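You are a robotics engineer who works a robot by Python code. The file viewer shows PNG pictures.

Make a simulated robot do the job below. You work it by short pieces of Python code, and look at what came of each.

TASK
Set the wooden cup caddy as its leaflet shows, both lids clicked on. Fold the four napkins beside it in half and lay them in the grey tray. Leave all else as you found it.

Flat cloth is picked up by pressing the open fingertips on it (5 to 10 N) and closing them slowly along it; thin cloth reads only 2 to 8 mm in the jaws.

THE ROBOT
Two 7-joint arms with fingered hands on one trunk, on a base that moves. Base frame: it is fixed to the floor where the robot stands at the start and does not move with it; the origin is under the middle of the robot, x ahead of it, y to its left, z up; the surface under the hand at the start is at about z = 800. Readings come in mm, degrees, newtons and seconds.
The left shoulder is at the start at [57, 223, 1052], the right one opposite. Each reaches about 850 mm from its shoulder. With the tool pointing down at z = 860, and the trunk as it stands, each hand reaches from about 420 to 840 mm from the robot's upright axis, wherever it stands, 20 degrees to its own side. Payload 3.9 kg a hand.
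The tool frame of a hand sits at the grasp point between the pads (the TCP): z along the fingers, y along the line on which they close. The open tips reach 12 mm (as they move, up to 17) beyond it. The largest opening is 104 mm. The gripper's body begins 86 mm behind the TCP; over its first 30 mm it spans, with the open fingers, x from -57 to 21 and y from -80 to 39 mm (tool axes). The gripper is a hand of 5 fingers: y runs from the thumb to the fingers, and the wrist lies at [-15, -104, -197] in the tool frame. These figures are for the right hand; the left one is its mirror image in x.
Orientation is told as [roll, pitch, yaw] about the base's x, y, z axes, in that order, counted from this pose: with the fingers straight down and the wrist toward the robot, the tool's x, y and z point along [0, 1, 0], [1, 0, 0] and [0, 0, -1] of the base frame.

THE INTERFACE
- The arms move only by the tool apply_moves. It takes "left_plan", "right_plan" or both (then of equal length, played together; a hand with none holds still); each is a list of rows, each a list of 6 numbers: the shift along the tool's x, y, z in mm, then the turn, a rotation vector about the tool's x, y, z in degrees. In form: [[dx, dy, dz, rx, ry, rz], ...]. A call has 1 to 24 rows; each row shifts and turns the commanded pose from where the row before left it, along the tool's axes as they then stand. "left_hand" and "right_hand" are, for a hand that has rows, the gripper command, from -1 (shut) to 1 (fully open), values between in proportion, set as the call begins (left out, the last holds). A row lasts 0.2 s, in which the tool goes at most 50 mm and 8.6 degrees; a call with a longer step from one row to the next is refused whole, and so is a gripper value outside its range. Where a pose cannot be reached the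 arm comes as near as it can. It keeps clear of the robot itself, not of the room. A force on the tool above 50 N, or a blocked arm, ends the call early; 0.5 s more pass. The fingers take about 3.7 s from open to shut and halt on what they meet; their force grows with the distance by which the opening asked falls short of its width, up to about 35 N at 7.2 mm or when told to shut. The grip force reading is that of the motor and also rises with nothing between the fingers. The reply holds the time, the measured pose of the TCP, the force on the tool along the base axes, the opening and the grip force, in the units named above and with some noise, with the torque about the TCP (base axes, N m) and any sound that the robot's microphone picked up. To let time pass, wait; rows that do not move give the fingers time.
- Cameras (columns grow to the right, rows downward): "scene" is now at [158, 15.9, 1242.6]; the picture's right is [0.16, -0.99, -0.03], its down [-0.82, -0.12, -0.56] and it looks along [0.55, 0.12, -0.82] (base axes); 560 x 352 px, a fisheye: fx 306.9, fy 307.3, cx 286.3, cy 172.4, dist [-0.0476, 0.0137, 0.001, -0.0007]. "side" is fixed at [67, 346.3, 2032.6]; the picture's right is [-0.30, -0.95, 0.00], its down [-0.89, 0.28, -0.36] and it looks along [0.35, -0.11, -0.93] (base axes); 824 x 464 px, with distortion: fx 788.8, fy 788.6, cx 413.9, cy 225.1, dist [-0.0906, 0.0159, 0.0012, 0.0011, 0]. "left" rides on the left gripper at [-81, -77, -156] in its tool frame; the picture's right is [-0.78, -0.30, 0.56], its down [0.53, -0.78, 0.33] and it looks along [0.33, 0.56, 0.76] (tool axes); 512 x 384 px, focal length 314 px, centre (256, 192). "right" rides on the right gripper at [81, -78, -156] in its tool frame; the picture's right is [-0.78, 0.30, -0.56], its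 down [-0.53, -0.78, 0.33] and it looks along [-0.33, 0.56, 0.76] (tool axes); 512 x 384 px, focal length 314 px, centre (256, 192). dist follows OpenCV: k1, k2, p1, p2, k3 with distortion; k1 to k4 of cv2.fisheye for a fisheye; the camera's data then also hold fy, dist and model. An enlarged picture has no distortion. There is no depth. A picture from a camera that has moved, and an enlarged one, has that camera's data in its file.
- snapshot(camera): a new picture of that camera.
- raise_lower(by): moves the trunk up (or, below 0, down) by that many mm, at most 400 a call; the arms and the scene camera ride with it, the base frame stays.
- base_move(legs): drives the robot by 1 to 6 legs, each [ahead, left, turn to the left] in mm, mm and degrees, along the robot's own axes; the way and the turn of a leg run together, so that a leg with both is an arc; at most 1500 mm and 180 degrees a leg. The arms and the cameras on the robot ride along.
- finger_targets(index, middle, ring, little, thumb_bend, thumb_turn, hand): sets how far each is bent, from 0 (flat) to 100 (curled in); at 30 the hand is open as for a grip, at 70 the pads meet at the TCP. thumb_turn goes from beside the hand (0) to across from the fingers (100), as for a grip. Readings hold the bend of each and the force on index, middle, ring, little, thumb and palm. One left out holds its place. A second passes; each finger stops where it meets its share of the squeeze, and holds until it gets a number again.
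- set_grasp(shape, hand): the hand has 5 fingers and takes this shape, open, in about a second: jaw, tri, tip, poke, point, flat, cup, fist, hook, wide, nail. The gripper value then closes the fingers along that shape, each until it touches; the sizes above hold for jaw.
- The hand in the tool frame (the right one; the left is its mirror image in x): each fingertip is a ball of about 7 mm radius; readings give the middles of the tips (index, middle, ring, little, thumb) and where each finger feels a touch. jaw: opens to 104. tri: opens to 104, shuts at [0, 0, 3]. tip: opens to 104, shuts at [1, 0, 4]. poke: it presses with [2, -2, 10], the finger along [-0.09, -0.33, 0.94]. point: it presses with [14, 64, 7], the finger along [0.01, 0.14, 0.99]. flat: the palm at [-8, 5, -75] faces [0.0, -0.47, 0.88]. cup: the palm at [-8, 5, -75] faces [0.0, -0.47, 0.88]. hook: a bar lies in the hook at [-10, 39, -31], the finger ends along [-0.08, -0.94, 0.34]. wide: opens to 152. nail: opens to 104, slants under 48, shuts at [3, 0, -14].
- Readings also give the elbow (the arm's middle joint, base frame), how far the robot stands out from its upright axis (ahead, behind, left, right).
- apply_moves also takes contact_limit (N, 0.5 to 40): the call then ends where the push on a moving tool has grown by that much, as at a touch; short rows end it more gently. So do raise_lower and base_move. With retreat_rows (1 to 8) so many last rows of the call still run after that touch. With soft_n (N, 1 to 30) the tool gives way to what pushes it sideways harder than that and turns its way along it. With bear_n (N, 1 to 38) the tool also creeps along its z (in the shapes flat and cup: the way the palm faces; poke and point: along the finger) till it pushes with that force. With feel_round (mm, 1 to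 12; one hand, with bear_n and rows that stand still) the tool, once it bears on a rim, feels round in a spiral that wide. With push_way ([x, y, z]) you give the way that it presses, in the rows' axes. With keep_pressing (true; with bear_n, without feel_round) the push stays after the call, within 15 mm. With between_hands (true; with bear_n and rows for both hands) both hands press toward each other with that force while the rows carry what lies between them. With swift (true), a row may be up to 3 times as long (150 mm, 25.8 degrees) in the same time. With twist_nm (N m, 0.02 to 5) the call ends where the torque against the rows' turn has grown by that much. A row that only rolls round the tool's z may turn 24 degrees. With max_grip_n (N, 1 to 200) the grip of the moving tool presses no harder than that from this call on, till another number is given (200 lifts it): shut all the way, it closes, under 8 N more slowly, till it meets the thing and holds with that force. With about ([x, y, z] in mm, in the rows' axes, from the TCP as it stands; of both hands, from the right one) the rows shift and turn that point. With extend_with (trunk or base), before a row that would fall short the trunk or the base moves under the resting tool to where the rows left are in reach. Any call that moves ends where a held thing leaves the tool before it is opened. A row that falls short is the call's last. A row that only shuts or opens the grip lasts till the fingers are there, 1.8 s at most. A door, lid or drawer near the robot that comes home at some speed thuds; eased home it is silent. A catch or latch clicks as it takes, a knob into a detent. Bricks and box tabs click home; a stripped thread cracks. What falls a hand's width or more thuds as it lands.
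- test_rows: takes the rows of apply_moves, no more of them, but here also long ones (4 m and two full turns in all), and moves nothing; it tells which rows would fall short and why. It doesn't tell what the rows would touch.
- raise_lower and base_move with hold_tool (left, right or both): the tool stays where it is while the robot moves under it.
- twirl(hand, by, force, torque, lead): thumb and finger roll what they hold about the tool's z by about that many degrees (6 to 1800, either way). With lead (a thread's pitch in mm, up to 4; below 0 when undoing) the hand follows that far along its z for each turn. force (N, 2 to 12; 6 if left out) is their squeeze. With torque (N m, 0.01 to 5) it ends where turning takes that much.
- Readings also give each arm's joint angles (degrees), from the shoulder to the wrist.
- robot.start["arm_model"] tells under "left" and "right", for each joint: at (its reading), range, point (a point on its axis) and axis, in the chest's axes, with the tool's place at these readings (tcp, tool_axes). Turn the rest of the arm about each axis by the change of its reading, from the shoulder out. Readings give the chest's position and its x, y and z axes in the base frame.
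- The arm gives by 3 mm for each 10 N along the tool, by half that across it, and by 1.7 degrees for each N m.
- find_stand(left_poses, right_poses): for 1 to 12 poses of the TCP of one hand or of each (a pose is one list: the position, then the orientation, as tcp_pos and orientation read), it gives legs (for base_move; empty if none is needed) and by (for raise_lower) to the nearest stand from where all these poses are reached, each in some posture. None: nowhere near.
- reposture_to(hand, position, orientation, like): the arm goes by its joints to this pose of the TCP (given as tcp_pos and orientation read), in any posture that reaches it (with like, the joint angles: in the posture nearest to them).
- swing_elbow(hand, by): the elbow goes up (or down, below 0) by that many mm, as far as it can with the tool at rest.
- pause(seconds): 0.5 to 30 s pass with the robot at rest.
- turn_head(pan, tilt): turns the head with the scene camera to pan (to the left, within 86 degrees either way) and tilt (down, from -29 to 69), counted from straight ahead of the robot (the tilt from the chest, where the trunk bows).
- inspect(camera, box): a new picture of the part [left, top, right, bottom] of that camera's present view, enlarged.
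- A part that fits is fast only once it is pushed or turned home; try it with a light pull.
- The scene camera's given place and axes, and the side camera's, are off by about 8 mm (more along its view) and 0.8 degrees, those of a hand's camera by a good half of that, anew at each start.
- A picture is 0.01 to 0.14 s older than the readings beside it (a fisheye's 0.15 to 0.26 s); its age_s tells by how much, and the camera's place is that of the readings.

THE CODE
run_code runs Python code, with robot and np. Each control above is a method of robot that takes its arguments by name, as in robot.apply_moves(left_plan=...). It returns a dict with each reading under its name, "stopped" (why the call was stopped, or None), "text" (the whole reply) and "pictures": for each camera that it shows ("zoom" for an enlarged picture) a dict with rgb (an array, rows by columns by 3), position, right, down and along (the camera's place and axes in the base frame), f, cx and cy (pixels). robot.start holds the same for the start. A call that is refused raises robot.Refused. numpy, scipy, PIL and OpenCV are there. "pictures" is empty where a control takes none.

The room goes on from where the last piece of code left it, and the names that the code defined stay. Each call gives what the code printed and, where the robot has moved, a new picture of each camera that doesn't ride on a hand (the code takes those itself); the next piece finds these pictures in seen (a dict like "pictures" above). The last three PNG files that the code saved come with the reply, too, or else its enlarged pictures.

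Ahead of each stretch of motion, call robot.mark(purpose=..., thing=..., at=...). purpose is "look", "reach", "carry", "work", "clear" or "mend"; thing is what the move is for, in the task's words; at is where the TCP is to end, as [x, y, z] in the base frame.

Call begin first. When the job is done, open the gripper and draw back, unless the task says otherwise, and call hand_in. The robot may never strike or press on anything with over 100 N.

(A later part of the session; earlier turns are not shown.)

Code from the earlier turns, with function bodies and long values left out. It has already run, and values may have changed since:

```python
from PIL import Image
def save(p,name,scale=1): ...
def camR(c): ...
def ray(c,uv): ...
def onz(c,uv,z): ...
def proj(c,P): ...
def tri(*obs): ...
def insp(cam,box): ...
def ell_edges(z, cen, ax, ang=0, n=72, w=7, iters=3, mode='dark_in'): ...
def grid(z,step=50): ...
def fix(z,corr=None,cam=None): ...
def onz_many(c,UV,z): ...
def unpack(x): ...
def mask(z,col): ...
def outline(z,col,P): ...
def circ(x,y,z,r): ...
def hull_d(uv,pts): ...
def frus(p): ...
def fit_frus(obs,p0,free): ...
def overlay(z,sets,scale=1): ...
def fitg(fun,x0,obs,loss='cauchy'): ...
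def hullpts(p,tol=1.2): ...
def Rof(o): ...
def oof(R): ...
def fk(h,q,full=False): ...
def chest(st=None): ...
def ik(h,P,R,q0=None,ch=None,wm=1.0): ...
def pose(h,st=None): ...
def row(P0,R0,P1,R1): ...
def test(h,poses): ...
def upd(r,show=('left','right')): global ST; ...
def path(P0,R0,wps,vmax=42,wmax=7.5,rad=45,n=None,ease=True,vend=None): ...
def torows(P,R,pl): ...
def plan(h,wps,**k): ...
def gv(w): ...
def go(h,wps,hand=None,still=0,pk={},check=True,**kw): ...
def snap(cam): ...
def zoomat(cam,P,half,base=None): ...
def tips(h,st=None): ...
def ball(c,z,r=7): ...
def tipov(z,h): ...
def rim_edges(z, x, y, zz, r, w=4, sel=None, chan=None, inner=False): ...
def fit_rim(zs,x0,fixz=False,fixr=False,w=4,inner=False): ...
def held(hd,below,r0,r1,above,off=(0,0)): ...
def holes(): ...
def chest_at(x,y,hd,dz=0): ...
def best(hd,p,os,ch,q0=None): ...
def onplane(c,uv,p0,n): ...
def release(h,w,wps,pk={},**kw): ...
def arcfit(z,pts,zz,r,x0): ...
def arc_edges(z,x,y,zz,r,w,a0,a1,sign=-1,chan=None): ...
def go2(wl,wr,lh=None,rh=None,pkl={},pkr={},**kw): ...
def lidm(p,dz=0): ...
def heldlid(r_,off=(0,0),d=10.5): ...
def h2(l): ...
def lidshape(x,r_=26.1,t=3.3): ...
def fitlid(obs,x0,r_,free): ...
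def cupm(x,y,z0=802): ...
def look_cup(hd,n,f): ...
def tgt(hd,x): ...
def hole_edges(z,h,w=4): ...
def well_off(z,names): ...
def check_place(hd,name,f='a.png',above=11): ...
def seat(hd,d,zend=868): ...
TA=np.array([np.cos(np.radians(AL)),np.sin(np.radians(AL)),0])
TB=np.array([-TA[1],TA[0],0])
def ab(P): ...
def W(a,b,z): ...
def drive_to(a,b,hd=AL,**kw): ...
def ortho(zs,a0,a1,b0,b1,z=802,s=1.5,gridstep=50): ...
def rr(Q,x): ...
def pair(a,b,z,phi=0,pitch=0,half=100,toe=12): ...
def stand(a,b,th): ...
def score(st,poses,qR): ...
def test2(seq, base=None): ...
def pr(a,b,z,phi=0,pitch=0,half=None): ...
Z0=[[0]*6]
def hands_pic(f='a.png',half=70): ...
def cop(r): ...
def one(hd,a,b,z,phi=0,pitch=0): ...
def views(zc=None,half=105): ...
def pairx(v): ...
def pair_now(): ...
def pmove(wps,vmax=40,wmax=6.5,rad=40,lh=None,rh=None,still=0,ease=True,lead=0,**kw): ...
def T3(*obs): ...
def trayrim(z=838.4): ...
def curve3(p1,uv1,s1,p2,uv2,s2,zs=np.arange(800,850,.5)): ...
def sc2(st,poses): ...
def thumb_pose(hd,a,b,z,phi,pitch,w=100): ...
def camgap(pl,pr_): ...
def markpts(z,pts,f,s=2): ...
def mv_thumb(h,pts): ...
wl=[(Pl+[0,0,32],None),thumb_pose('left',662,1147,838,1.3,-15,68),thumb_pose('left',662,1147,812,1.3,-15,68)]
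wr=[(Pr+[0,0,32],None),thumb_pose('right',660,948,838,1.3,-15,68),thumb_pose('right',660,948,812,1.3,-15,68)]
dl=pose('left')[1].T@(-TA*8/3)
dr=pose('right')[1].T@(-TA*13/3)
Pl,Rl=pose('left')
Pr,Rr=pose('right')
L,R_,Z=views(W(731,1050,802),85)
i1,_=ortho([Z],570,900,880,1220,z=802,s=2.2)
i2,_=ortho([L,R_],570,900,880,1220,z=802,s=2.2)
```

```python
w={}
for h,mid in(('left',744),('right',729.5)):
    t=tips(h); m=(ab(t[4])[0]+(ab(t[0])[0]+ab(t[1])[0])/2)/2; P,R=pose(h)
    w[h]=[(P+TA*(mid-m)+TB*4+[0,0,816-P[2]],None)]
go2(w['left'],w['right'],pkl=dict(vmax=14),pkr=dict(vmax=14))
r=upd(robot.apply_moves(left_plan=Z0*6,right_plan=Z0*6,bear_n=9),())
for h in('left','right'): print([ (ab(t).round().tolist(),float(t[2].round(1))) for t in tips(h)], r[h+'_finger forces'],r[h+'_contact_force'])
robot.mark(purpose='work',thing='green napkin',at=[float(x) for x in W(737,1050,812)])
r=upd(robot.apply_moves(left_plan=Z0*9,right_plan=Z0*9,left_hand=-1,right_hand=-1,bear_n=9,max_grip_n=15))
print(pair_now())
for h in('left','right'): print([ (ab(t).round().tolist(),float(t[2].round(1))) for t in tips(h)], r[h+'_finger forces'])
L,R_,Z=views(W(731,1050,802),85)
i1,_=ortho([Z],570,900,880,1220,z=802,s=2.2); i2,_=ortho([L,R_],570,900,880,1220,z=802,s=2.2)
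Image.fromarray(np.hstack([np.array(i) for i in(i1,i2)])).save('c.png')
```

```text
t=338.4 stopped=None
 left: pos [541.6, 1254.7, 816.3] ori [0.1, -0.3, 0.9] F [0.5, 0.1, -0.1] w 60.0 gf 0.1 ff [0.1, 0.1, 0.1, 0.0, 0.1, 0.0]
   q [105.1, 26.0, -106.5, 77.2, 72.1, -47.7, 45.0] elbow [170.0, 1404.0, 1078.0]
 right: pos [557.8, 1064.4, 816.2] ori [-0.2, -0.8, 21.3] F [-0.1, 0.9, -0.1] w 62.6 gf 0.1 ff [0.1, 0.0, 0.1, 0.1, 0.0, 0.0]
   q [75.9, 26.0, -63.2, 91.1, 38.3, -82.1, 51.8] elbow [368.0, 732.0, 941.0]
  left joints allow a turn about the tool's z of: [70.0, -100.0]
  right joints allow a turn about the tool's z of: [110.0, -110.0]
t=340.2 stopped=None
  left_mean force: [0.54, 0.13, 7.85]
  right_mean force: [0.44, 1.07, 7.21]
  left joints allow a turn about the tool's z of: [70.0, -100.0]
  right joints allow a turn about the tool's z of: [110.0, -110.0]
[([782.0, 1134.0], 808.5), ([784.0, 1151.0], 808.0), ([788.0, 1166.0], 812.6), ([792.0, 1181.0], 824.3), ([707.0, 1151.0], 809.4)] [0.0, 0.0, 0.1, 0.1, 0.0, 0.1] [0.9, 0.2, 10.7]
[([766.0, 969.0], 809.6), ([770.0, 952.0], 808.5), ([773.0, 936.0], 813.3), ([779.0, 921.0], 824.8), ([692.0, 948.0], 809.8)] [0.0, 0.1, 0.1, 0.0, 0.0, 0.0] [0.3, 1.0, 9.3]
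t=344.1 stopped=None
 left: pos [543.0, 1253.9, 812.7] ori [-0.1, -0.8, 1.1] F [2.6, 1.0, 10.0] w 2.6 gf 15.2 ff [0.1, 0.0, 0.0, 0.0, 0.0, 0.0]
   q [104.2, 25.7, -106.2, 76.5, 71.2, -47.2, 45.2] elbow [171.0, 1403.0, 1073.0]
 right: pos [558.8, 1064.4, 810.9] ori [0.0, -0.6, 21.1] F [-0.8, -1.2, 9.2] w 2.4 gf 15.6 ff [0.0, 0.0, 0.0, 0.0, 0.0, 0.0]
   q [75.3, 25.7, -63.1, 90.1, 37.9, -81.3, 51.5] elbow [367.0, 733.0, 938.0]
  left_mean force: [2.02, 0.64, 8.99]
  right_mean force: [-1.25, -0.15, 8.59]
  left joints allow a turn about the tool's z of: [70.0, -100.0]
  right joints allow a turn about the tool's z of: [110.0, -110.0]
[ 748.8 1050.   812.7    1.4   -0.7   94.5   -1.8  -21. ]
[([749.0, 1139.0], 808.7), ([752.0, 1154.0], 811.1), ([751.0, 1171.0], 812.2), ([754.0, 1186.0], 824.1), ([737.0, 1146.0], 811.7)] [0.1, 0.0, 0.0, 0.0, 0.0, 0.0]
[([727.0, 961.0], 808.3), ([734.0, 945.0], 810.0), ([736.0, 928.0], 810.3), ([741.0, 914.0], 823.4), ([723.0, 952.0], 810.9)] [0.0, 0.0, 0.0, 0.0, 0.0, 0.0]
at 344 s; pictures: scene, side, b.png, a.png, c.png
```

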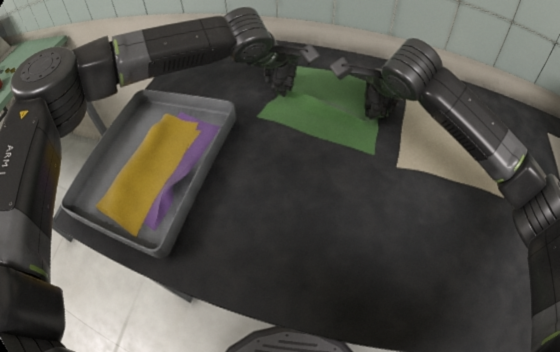

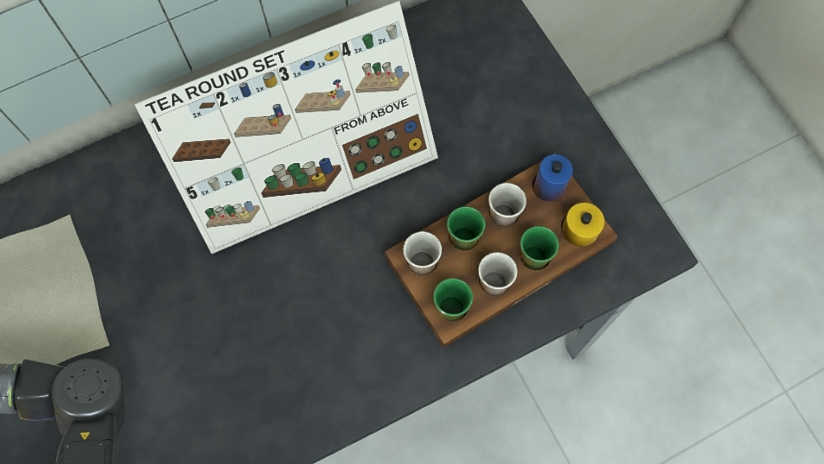

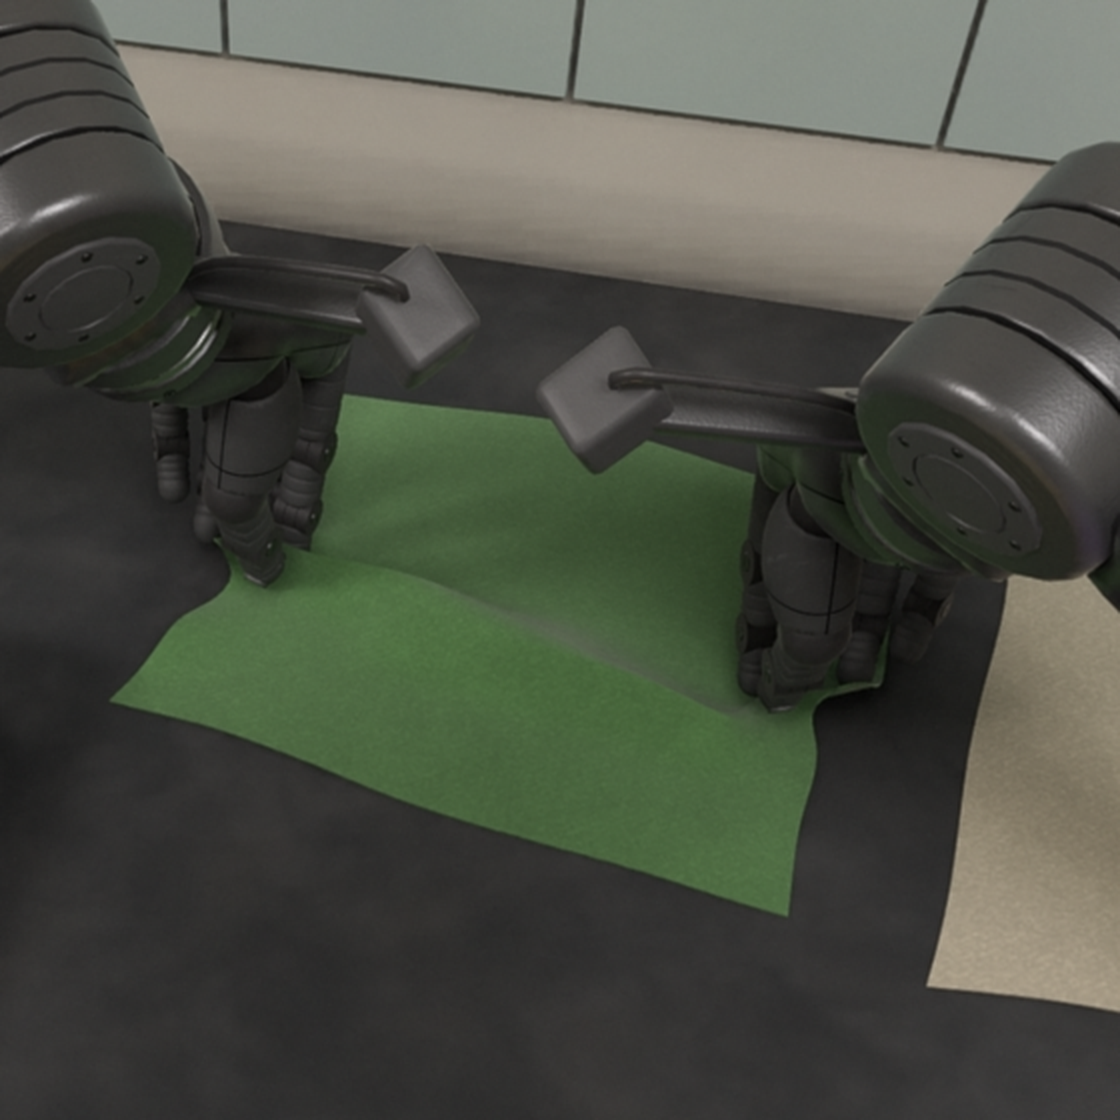

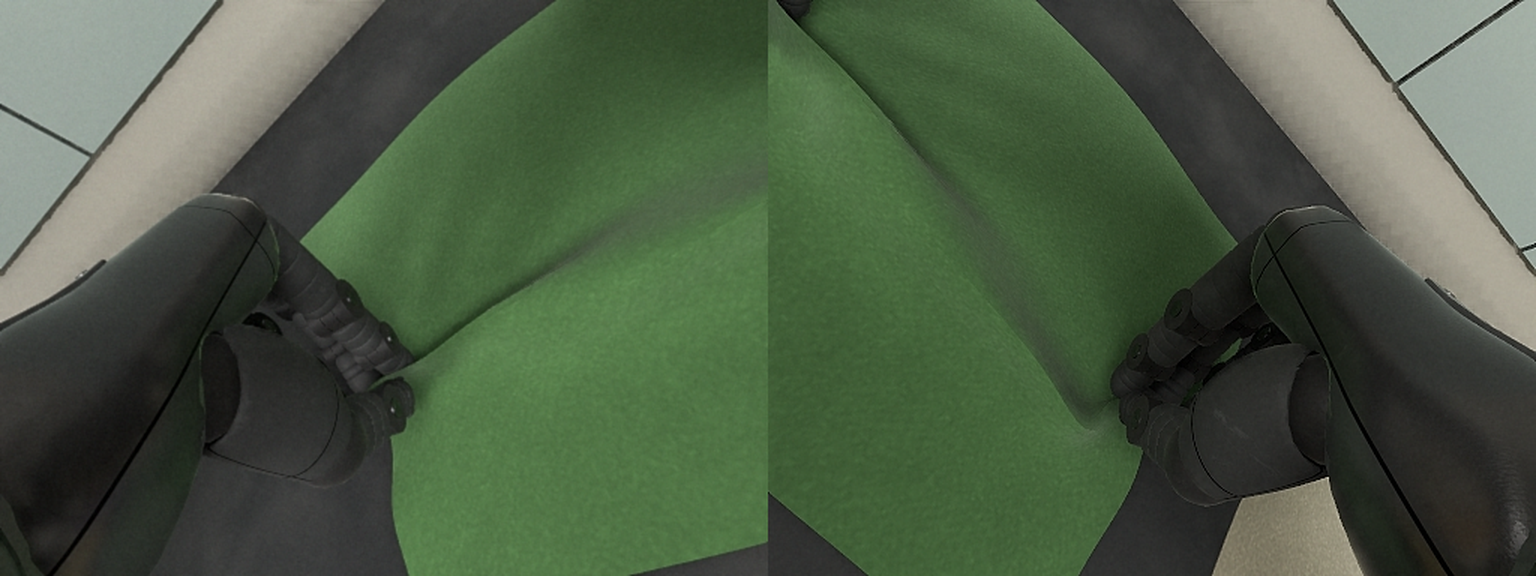

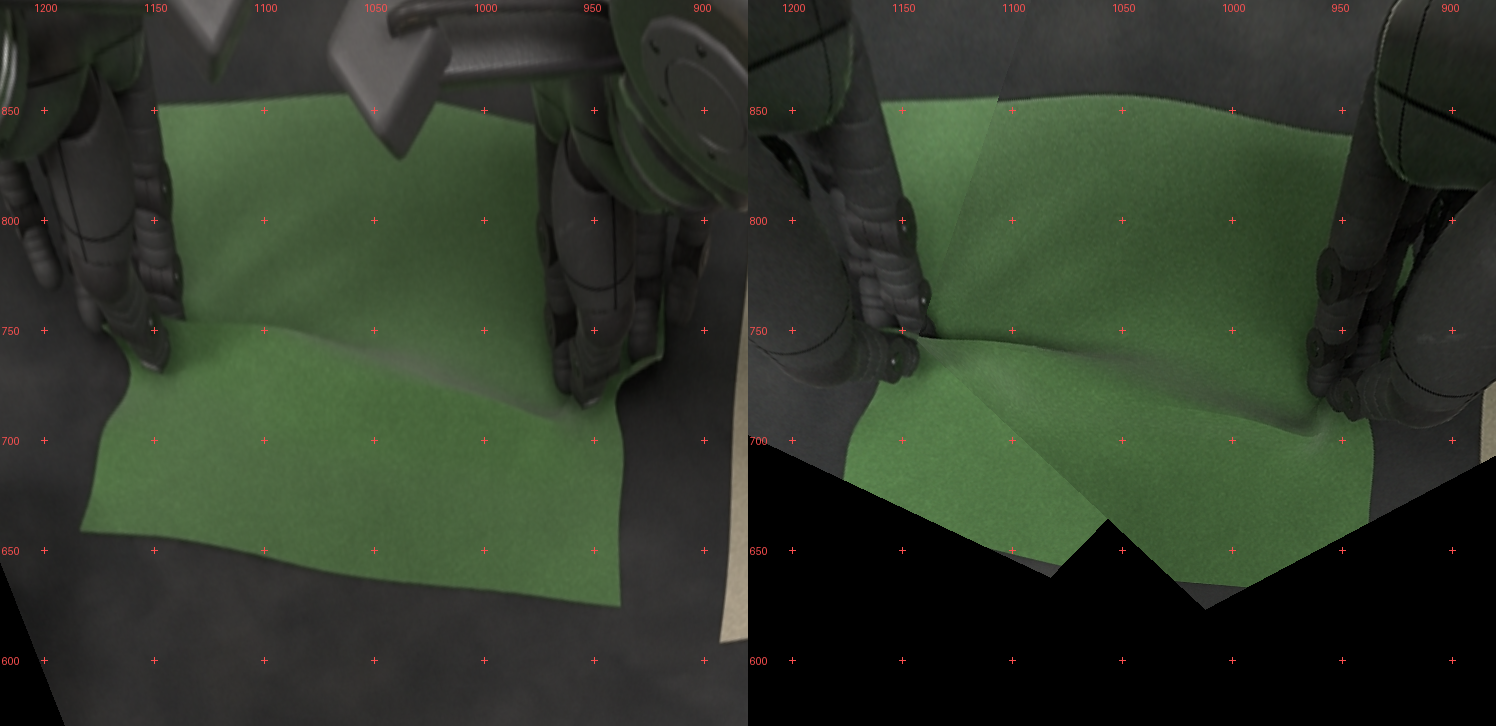

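```python
robot.mark(purpose='carry',thing='green napkin',at=[float(x) for x in W(735,1050,990)])
r=pmove([(746,1050,862,1.4,-0.5,96,0,-18)],vmax=8)
for h in('left','right'): print([ (ab(t).round().tolist(),float(t[2].round(1))) for t in tips(h)], r[h+'_finger forces'])
L,R_,Z=views(W(731,1050,822),85)
```

```text
t=345.5 stopped=stopped in row 5 (right hand): the held thing left the tool; the commanded pose is now the measured one
 left: pos [540.1, 1254.6, 835.2] ori [0.4, -0.2, 1.0] F [0.5, 0.0, -0.1] w 1.7 gf 14.9 ff [0.1, 0.1, 0.0, 0.0, 0.0, 0.0]
   q [106.4, 26.4, -104.9, 78.0, 72.9, -50.3, 44.1] elbow [168.0, 1406.0, 1085.0]
 right: pos [558.4, 1064.0, 835.9] ori [-0.1, -0.5, 21.2] F [0.1, 1.1, -0.3] w 1.4 gf 13.0 ff [0.0, 0.0, 0.0, 0.1, 0.1, 0.1]
   q [77.4, 25.7, -61.6, 91.2, 39.8, -84.3, 50.9] elbow [371.0, 735.0, 949.0]
  left joints allow a turn about the tool's z of: [70.0, -100.0]
  right joints allow a turn about the tool's z of: [110.0, -110.0]
  stopped in row 5 (right hand): the held thing left the tool; the commanded pose is now the measured one
pair [ 746.1 1050.4  835.2    1.4   -0.4   95.3    0.7  -18.7]
[([747.0, 1140.0], 831.0), ([750.0, 1156.0], 833.2), ([749.0, 1173.0], 834.9), ([752.0, 1188.0], 847.0), ([735.0, 1147.0], 833.2)] [0.1, 0.1, 0.0, 0.0, 0.0, 0.0]
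[([728.0, 960.0], 833.0), ([733.0, 946.0], 834.0), ([735.0, 928.0], 836.2), ([740.0, 913.0], 848.5), ([724.0, 952.0], 836.0)] [0.0, 0.0, 0.0, 0.1, 0.1, 0.1]
at 346 s; pictures: scene, side, b.png, a.png
```

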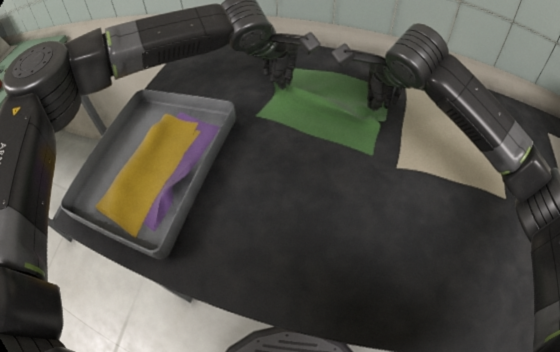

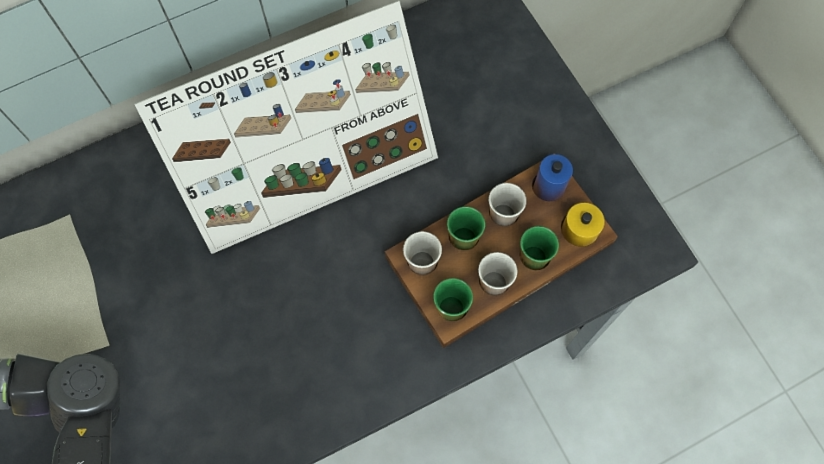

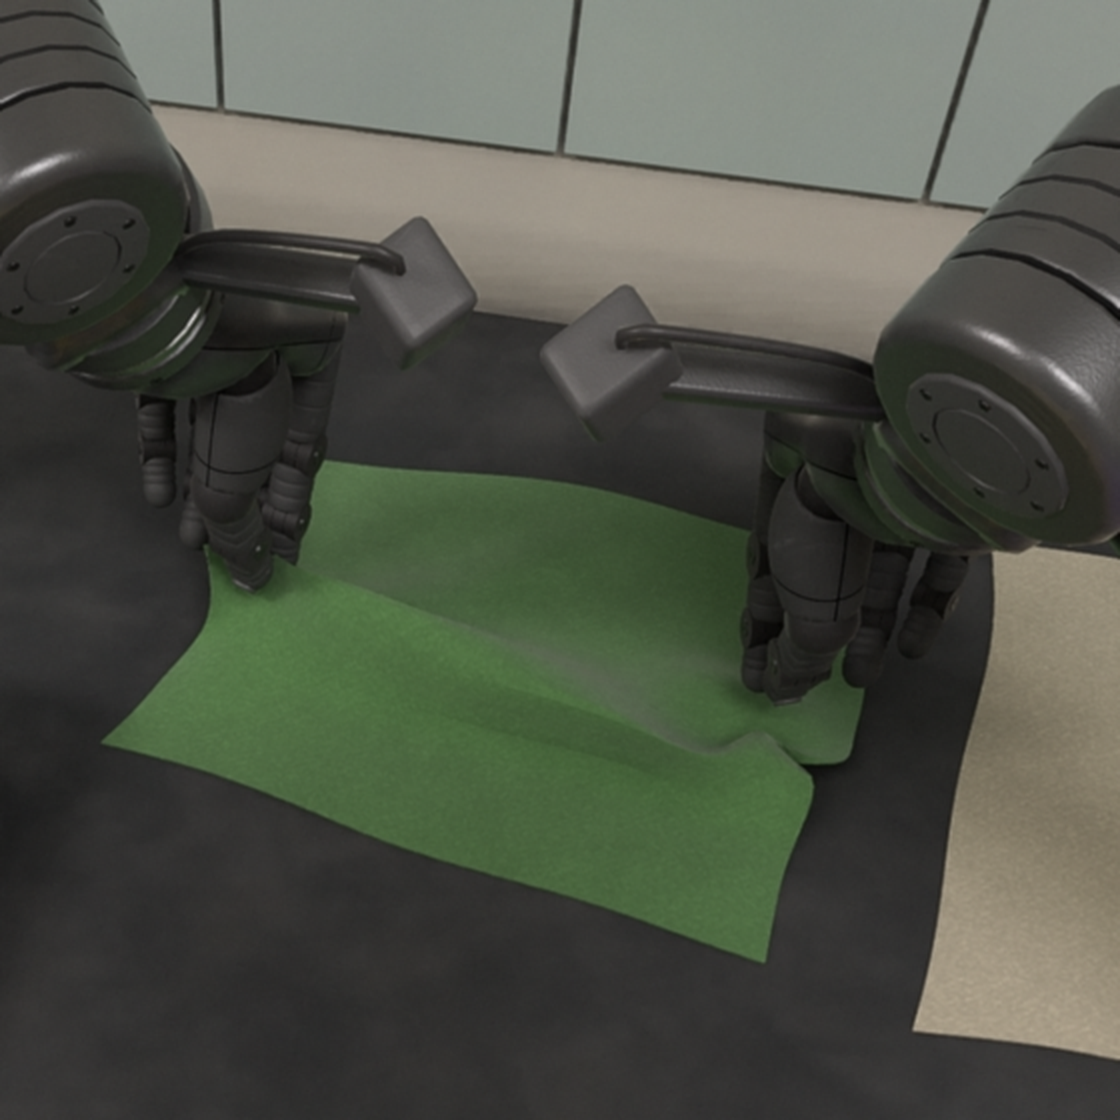

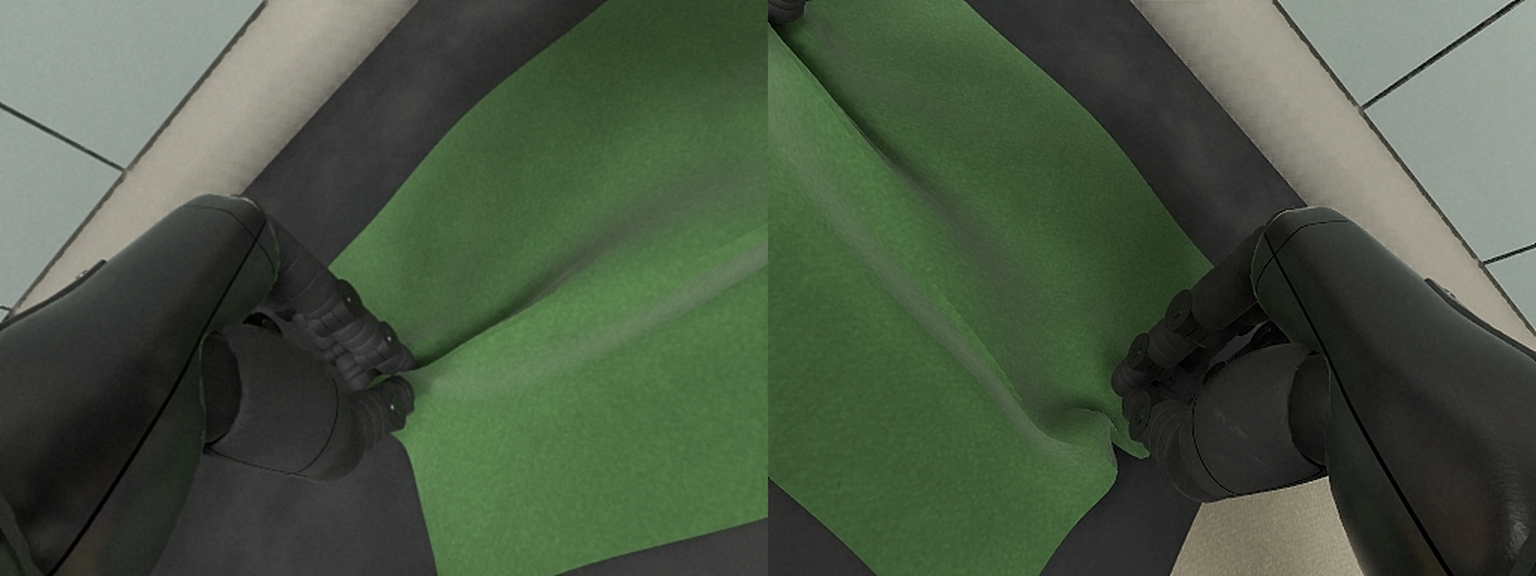

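```python
i1,_=ortho([Z],600,880,890,1080,z=802,s=3.2); i2,_=ortho([R_],600,880,890,1080,z=802,s=3.2)
Image.fromarray(np.hstack([np.array(i) for i in(i1,i2)])).save('c.png')
zr=zoomat('right',W(715,950,810),55); save(zr,'a.png',2)
zs=zoomat('scene',W(715,950,810),22); save(zs,'b.png',2)
```

```text
at 346 s; pictures: c.png, a.png, b.png
```

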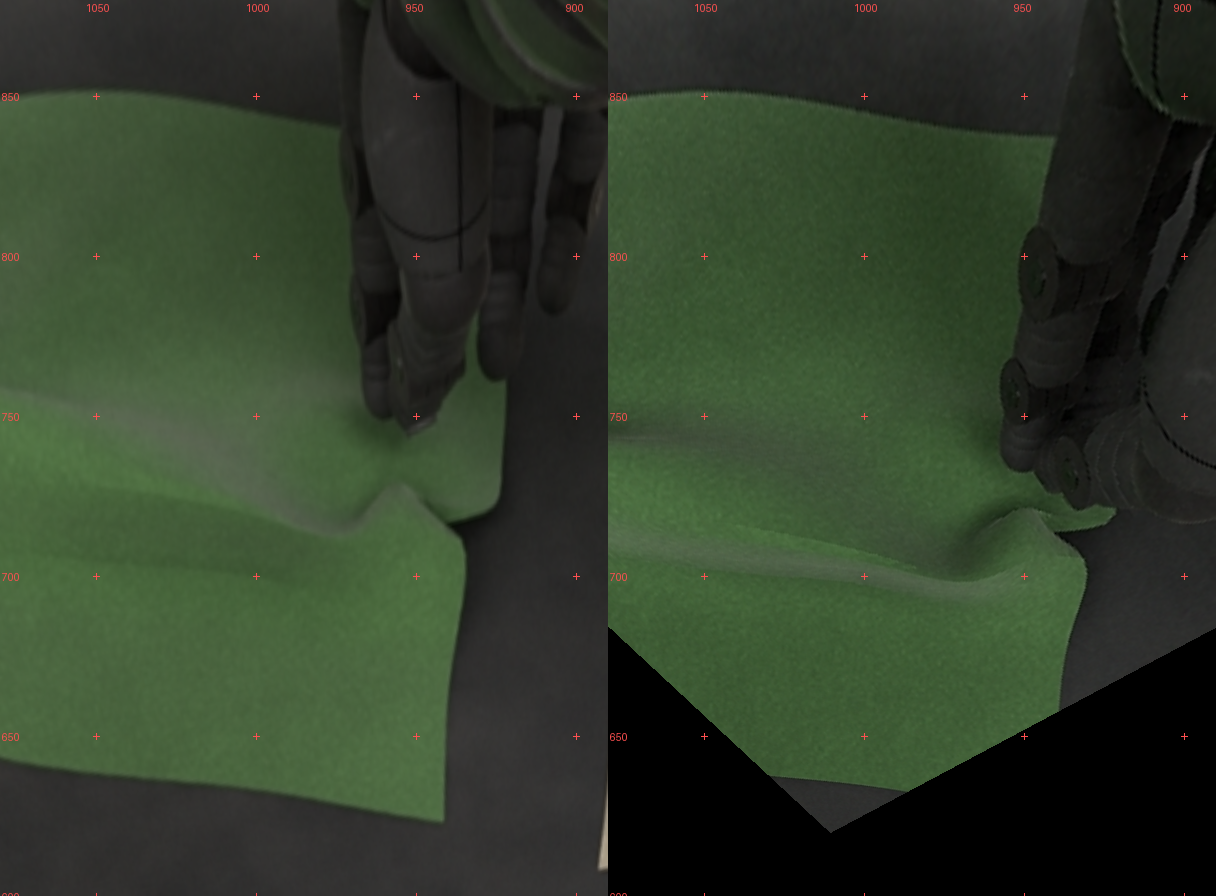

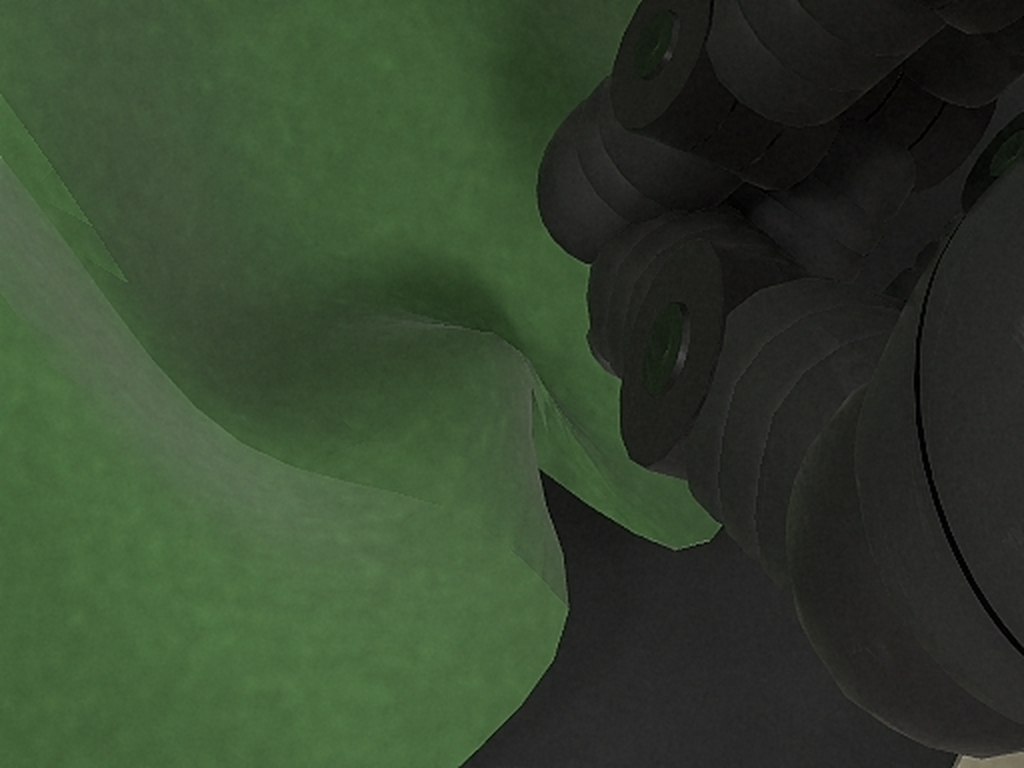

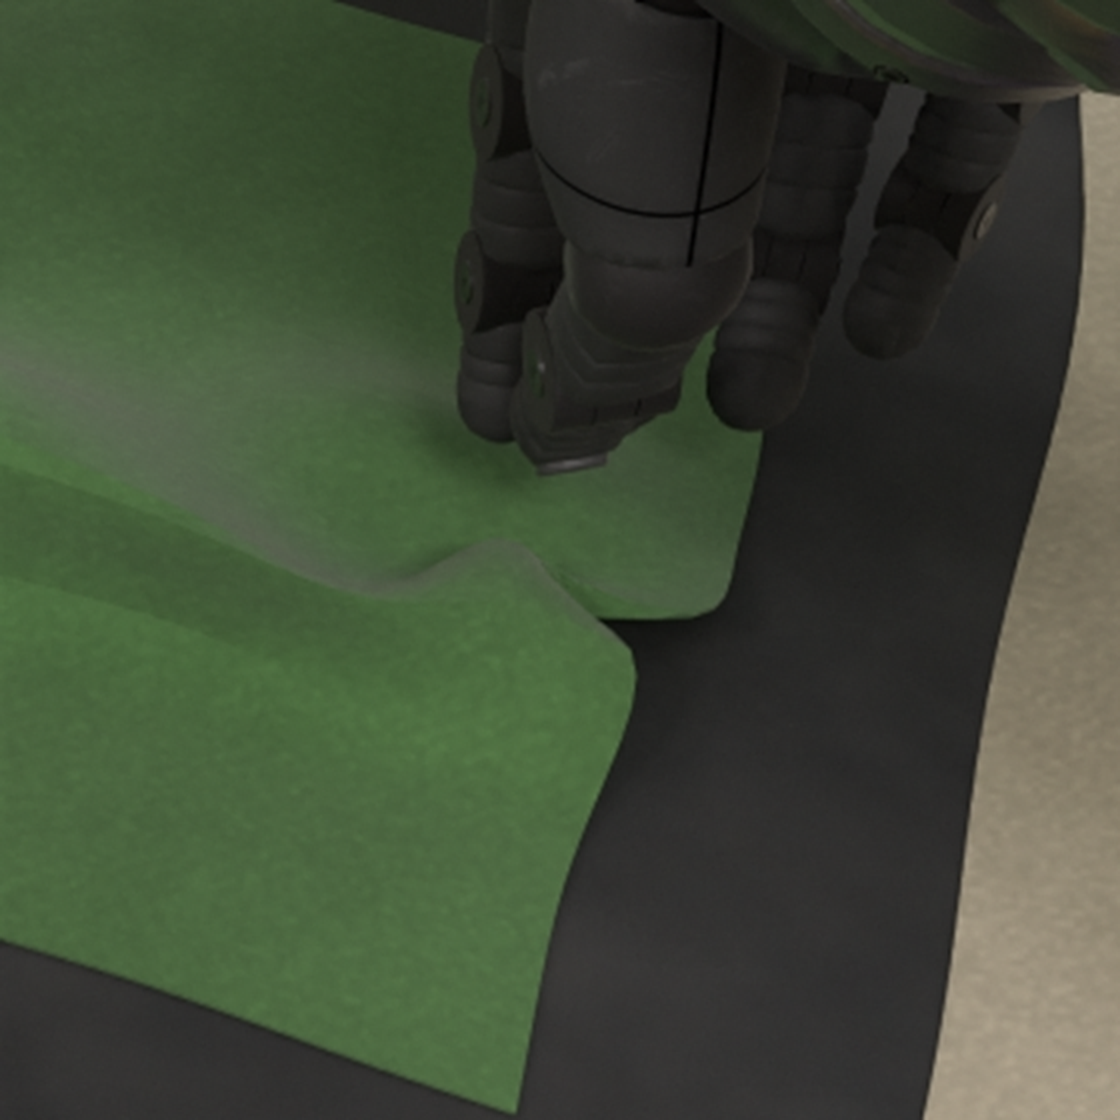

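```python
robot.mark(purpose='mend',thing='green napkin',at=[float(x) for x in W(730,961,812)])
T=one('right',730,961,816,1.4,-0.3)
print(camgap(pose('left'),T))
P,R=pose('right')
rows=Z0*4+plan('right',[(T[0]+[0,0,18],T[1]),T],vmax=7,rad=4)
r=upd(robot.apply_moves(right_plan=rows,right_hand=gv(56)),('right',))
r=upd(robot.apply_moves(right_plan=Z0*6,bear_n=9),())
h='right'; print([ (ab(t).round().tolist(),float(t[2].round(1))) for t in tips(h)], r[h+'_finger forces'],r[h+'_contact_force'])
r=upd(robot.apply_moves(right_plan=Z0*9,right_hand=-1,bear_n=9,max_grip_n=15))
for h in('left','right'): print([ (ab(t).round().tolist(),float(t[2].round(1))) for t in tips(h)], r[h+'_finger forces'])
L,R_,Z=views(W(731,1050,812),85)
i1,_=ortho([Z],570,900,880,1220,z=802,s=2.2); i2,_=ortho([L,R_],570,900,880,1220,z=802,s=2.2)
Image.fromarray(np.hstack([np.array(i) for i in(i1,i2)])).save('c.png')
```

```text
(array([ 655., 1076.,  990.]), array([ 637., 1025.,  972.]), np.float64(58.0))
t=348.7 stopped=None
 right: pos [557.8, 1070.2, 816.0] ori [-0.1, -0.5, 21.2] F [-0.1, 0.7, 0.1] w 55.2 gf 0.1 ff [0.0, 0.1, 0.1, 0.0, 0.1, 0.0]
   q [75.7, 24.8, -62.5, 90.1, 37.9, -82.6, 51.4] elbow [368.0, 739.0, 939.0]
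  right joints allow a turn about the tool's z of: [110.0, -110.0]
t=350.6 stopped=None
  left_mean force: [0.39, -0.06, -0.02]
  right_mean force: [0.07, 0.62, 7.29]
  right joints allow a turn about the tool's z of: [110.0, -110.0]
[([763.0, 975.0], 808.5), ([768.0, 958.0], 808.8), ([771.0, 942.0], 812.5), ([776.0, 928.0], 825.1), ([695.0, 954.0], 808.9)] [0.0, 0.1, 0.0, 0.0, 0.1, 0.0] [-0.3, 0.9, 8.6]
t=354.5 stopped=None
 left: pos [539.7, 1254.7, 835.1] ori [0.3, -0.2, 1.0] F [0.4, -2.0, -0.5] w 1.4 gf 14.9 ff [0.0, 0.0, 0.0, 0.0, 0.0, 0.1]
   q [106.3, 26.3, -104.9, 77.7, 73.0, -50.2, 44.0] elbow [168.0, 1405.0, 1084.0]
 right: pos [557.1, 1073.3, 812.4] ori [0.3, -0.7, 21.3] F [0.0, 4.5, 8.7] w 1.9 gf 15.1 ff [0.0, 0.0, 0.0, 0.0, 0.1, 0.0]
   q [75.1, 24.5, -62.4, 89.7, 37.4, -81.8, 51.5] elbow [367.0, 740.0, 935.9]
  left_mean force: [0.5, -1.2, -0.26]
  right_mean force: [-0.45, 1.05, 8.94]
  right joints allow a turn about the tool's z of: [110.0, -110.0]
[([747.0, 1140.0], 830.9), ([750.0, 1156.0], 833.1), ([748.0, 1173.0], 834.7), ([751.0, 1188.0], 846.8), ([735.0, 1147.0], 833.1)] [0.0, 0.0, 0.0, 0.0, 0.0, 0.1]
[([729.0, 969.0], 809.3), ([734.0, 954.0], 810.8), ([737.0, 937.0], 811.0), ([741.0, 922.0], 824.3), ([718.0, 958.0], 810.1)] [0.0, 0.0, 0.0, 0.0, 0.1, 0.0]
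at 355 s; pictures: scene, side, b.png, a.png, c.png
```

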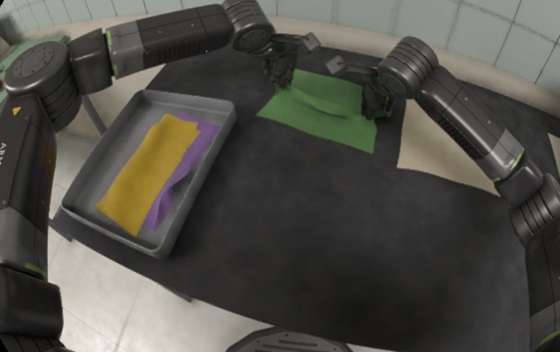

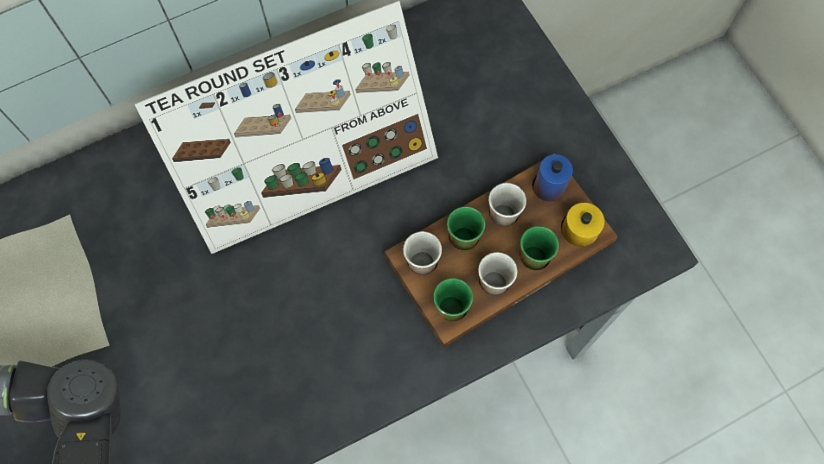

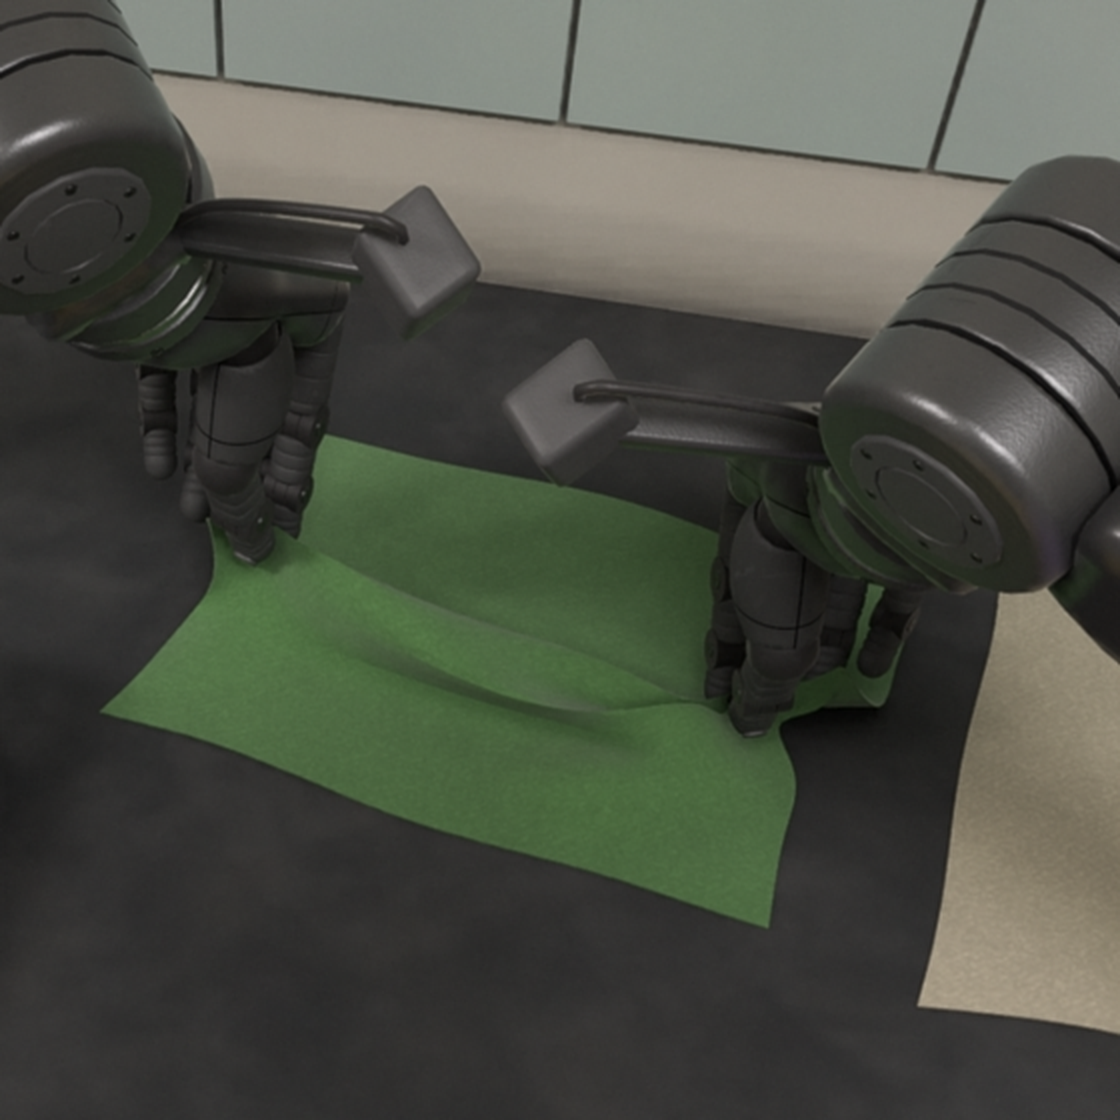

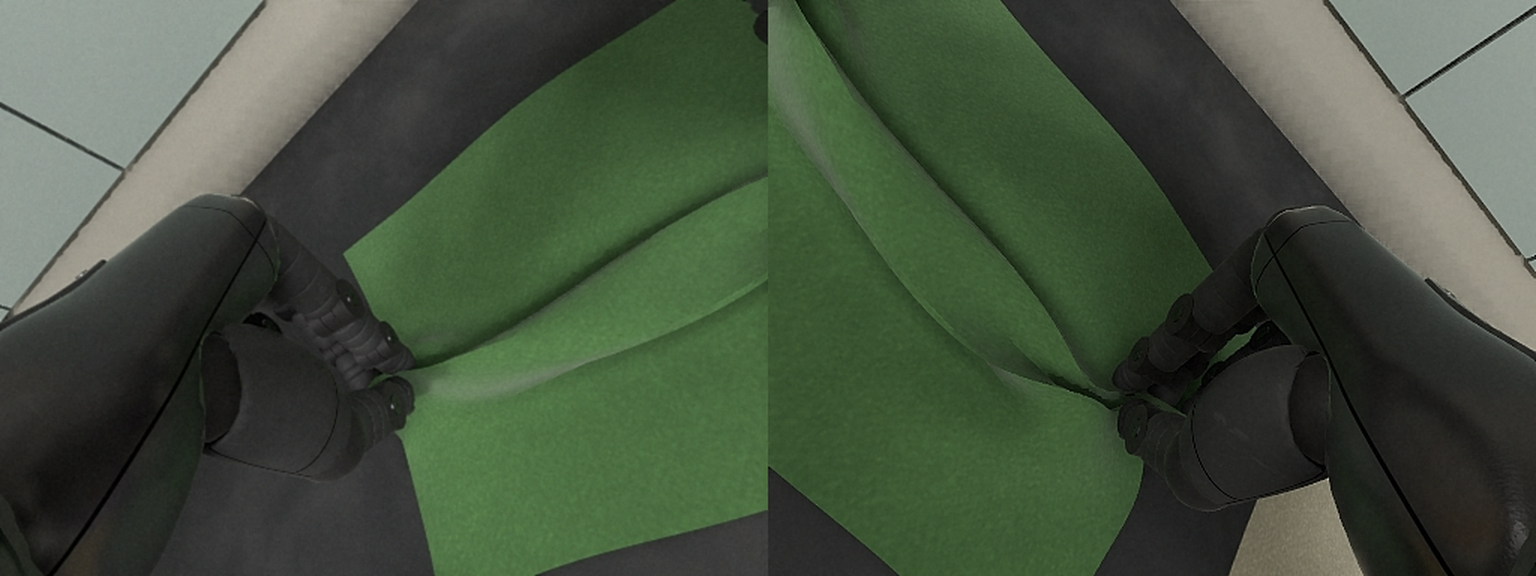

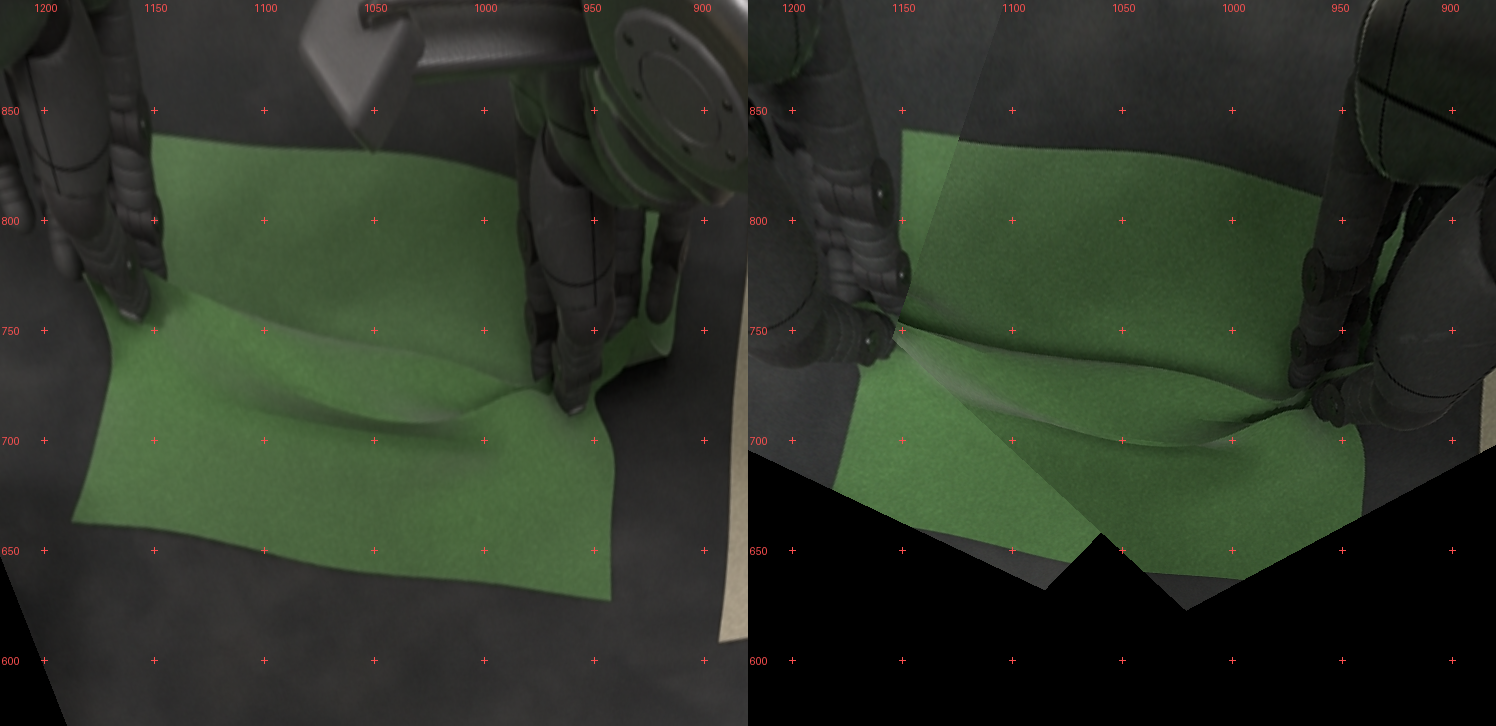

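```python
robot.mark(purpose='mend',thing='green napkin',at=[float(x) for x in W(750,1143,812)])
T=one('left',752,1143,820,1.4,-0.5)
rows=plan('left',[T],vmax=5)
r=upd(robot.apply_moves(left_plan=rows+Z0*2,left_hand=gv(32)),('left',))
for h in('left','right'): print([ (ab(t).round().tolist(),float(t[2].round(1))) for t in tips(h)], r[h+'_finger forces'])
L,R_,Z=views(W(731,1050,812),85)
i1,_=ortho([Z],600,880,1020,1220,z=802,s=3); i2,_=ortho([R_,L],600,880,1020,1220,z=802,s=3)
Image.fromarray(np.hstack([np.array(i) for i in(i1,i2)])).save('c.png')
```

```text
t=356.3 stopped=None
 left: pos [548.5, 1253.8, 821.0] ori [0.4, -0.2, 1.0] F [0.4, 0.1, 0.0] w 31.2 gf 0.0 ff [0.1, 0.1, 0.0, 0.0, 0.0, 0.0]
   q [104.4, 24.7, -104.9, 74.8, 72.6, -49.0, 43.1] elbow [175.0, 1399.0, 1075.0]
  left_mean force: [0.37, -0.01, 0.08]
  right_mean force: [0.18, 4.29, 8.69]
  left joints allow a turn about the tool's z of: [70.0, -90.0]
[([774.0, 1134.0], 816.7), ([777.0, 1151.0], 817.6), ([779.0, 1168.0], 820.6), ([784.0, 1182.0], 833.1), ([729.0, 1147.0], 818.1)] [0.1, 0.1, 0.0, 0.0, 0.0, 0.0]
[([729.0, 968.0], 809.3), ([734.0, 954.0], 810.8), ([737.0, 937.0], 811.0), ([741.0, 922.0], 824.4), ([718.0, 958.0], 810.1)] [0.0, 0.1, 0.1, 0.0, 0.0, 0.0]
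at 356 s; pictures: scene, side, b.png, a.png, c.png
```

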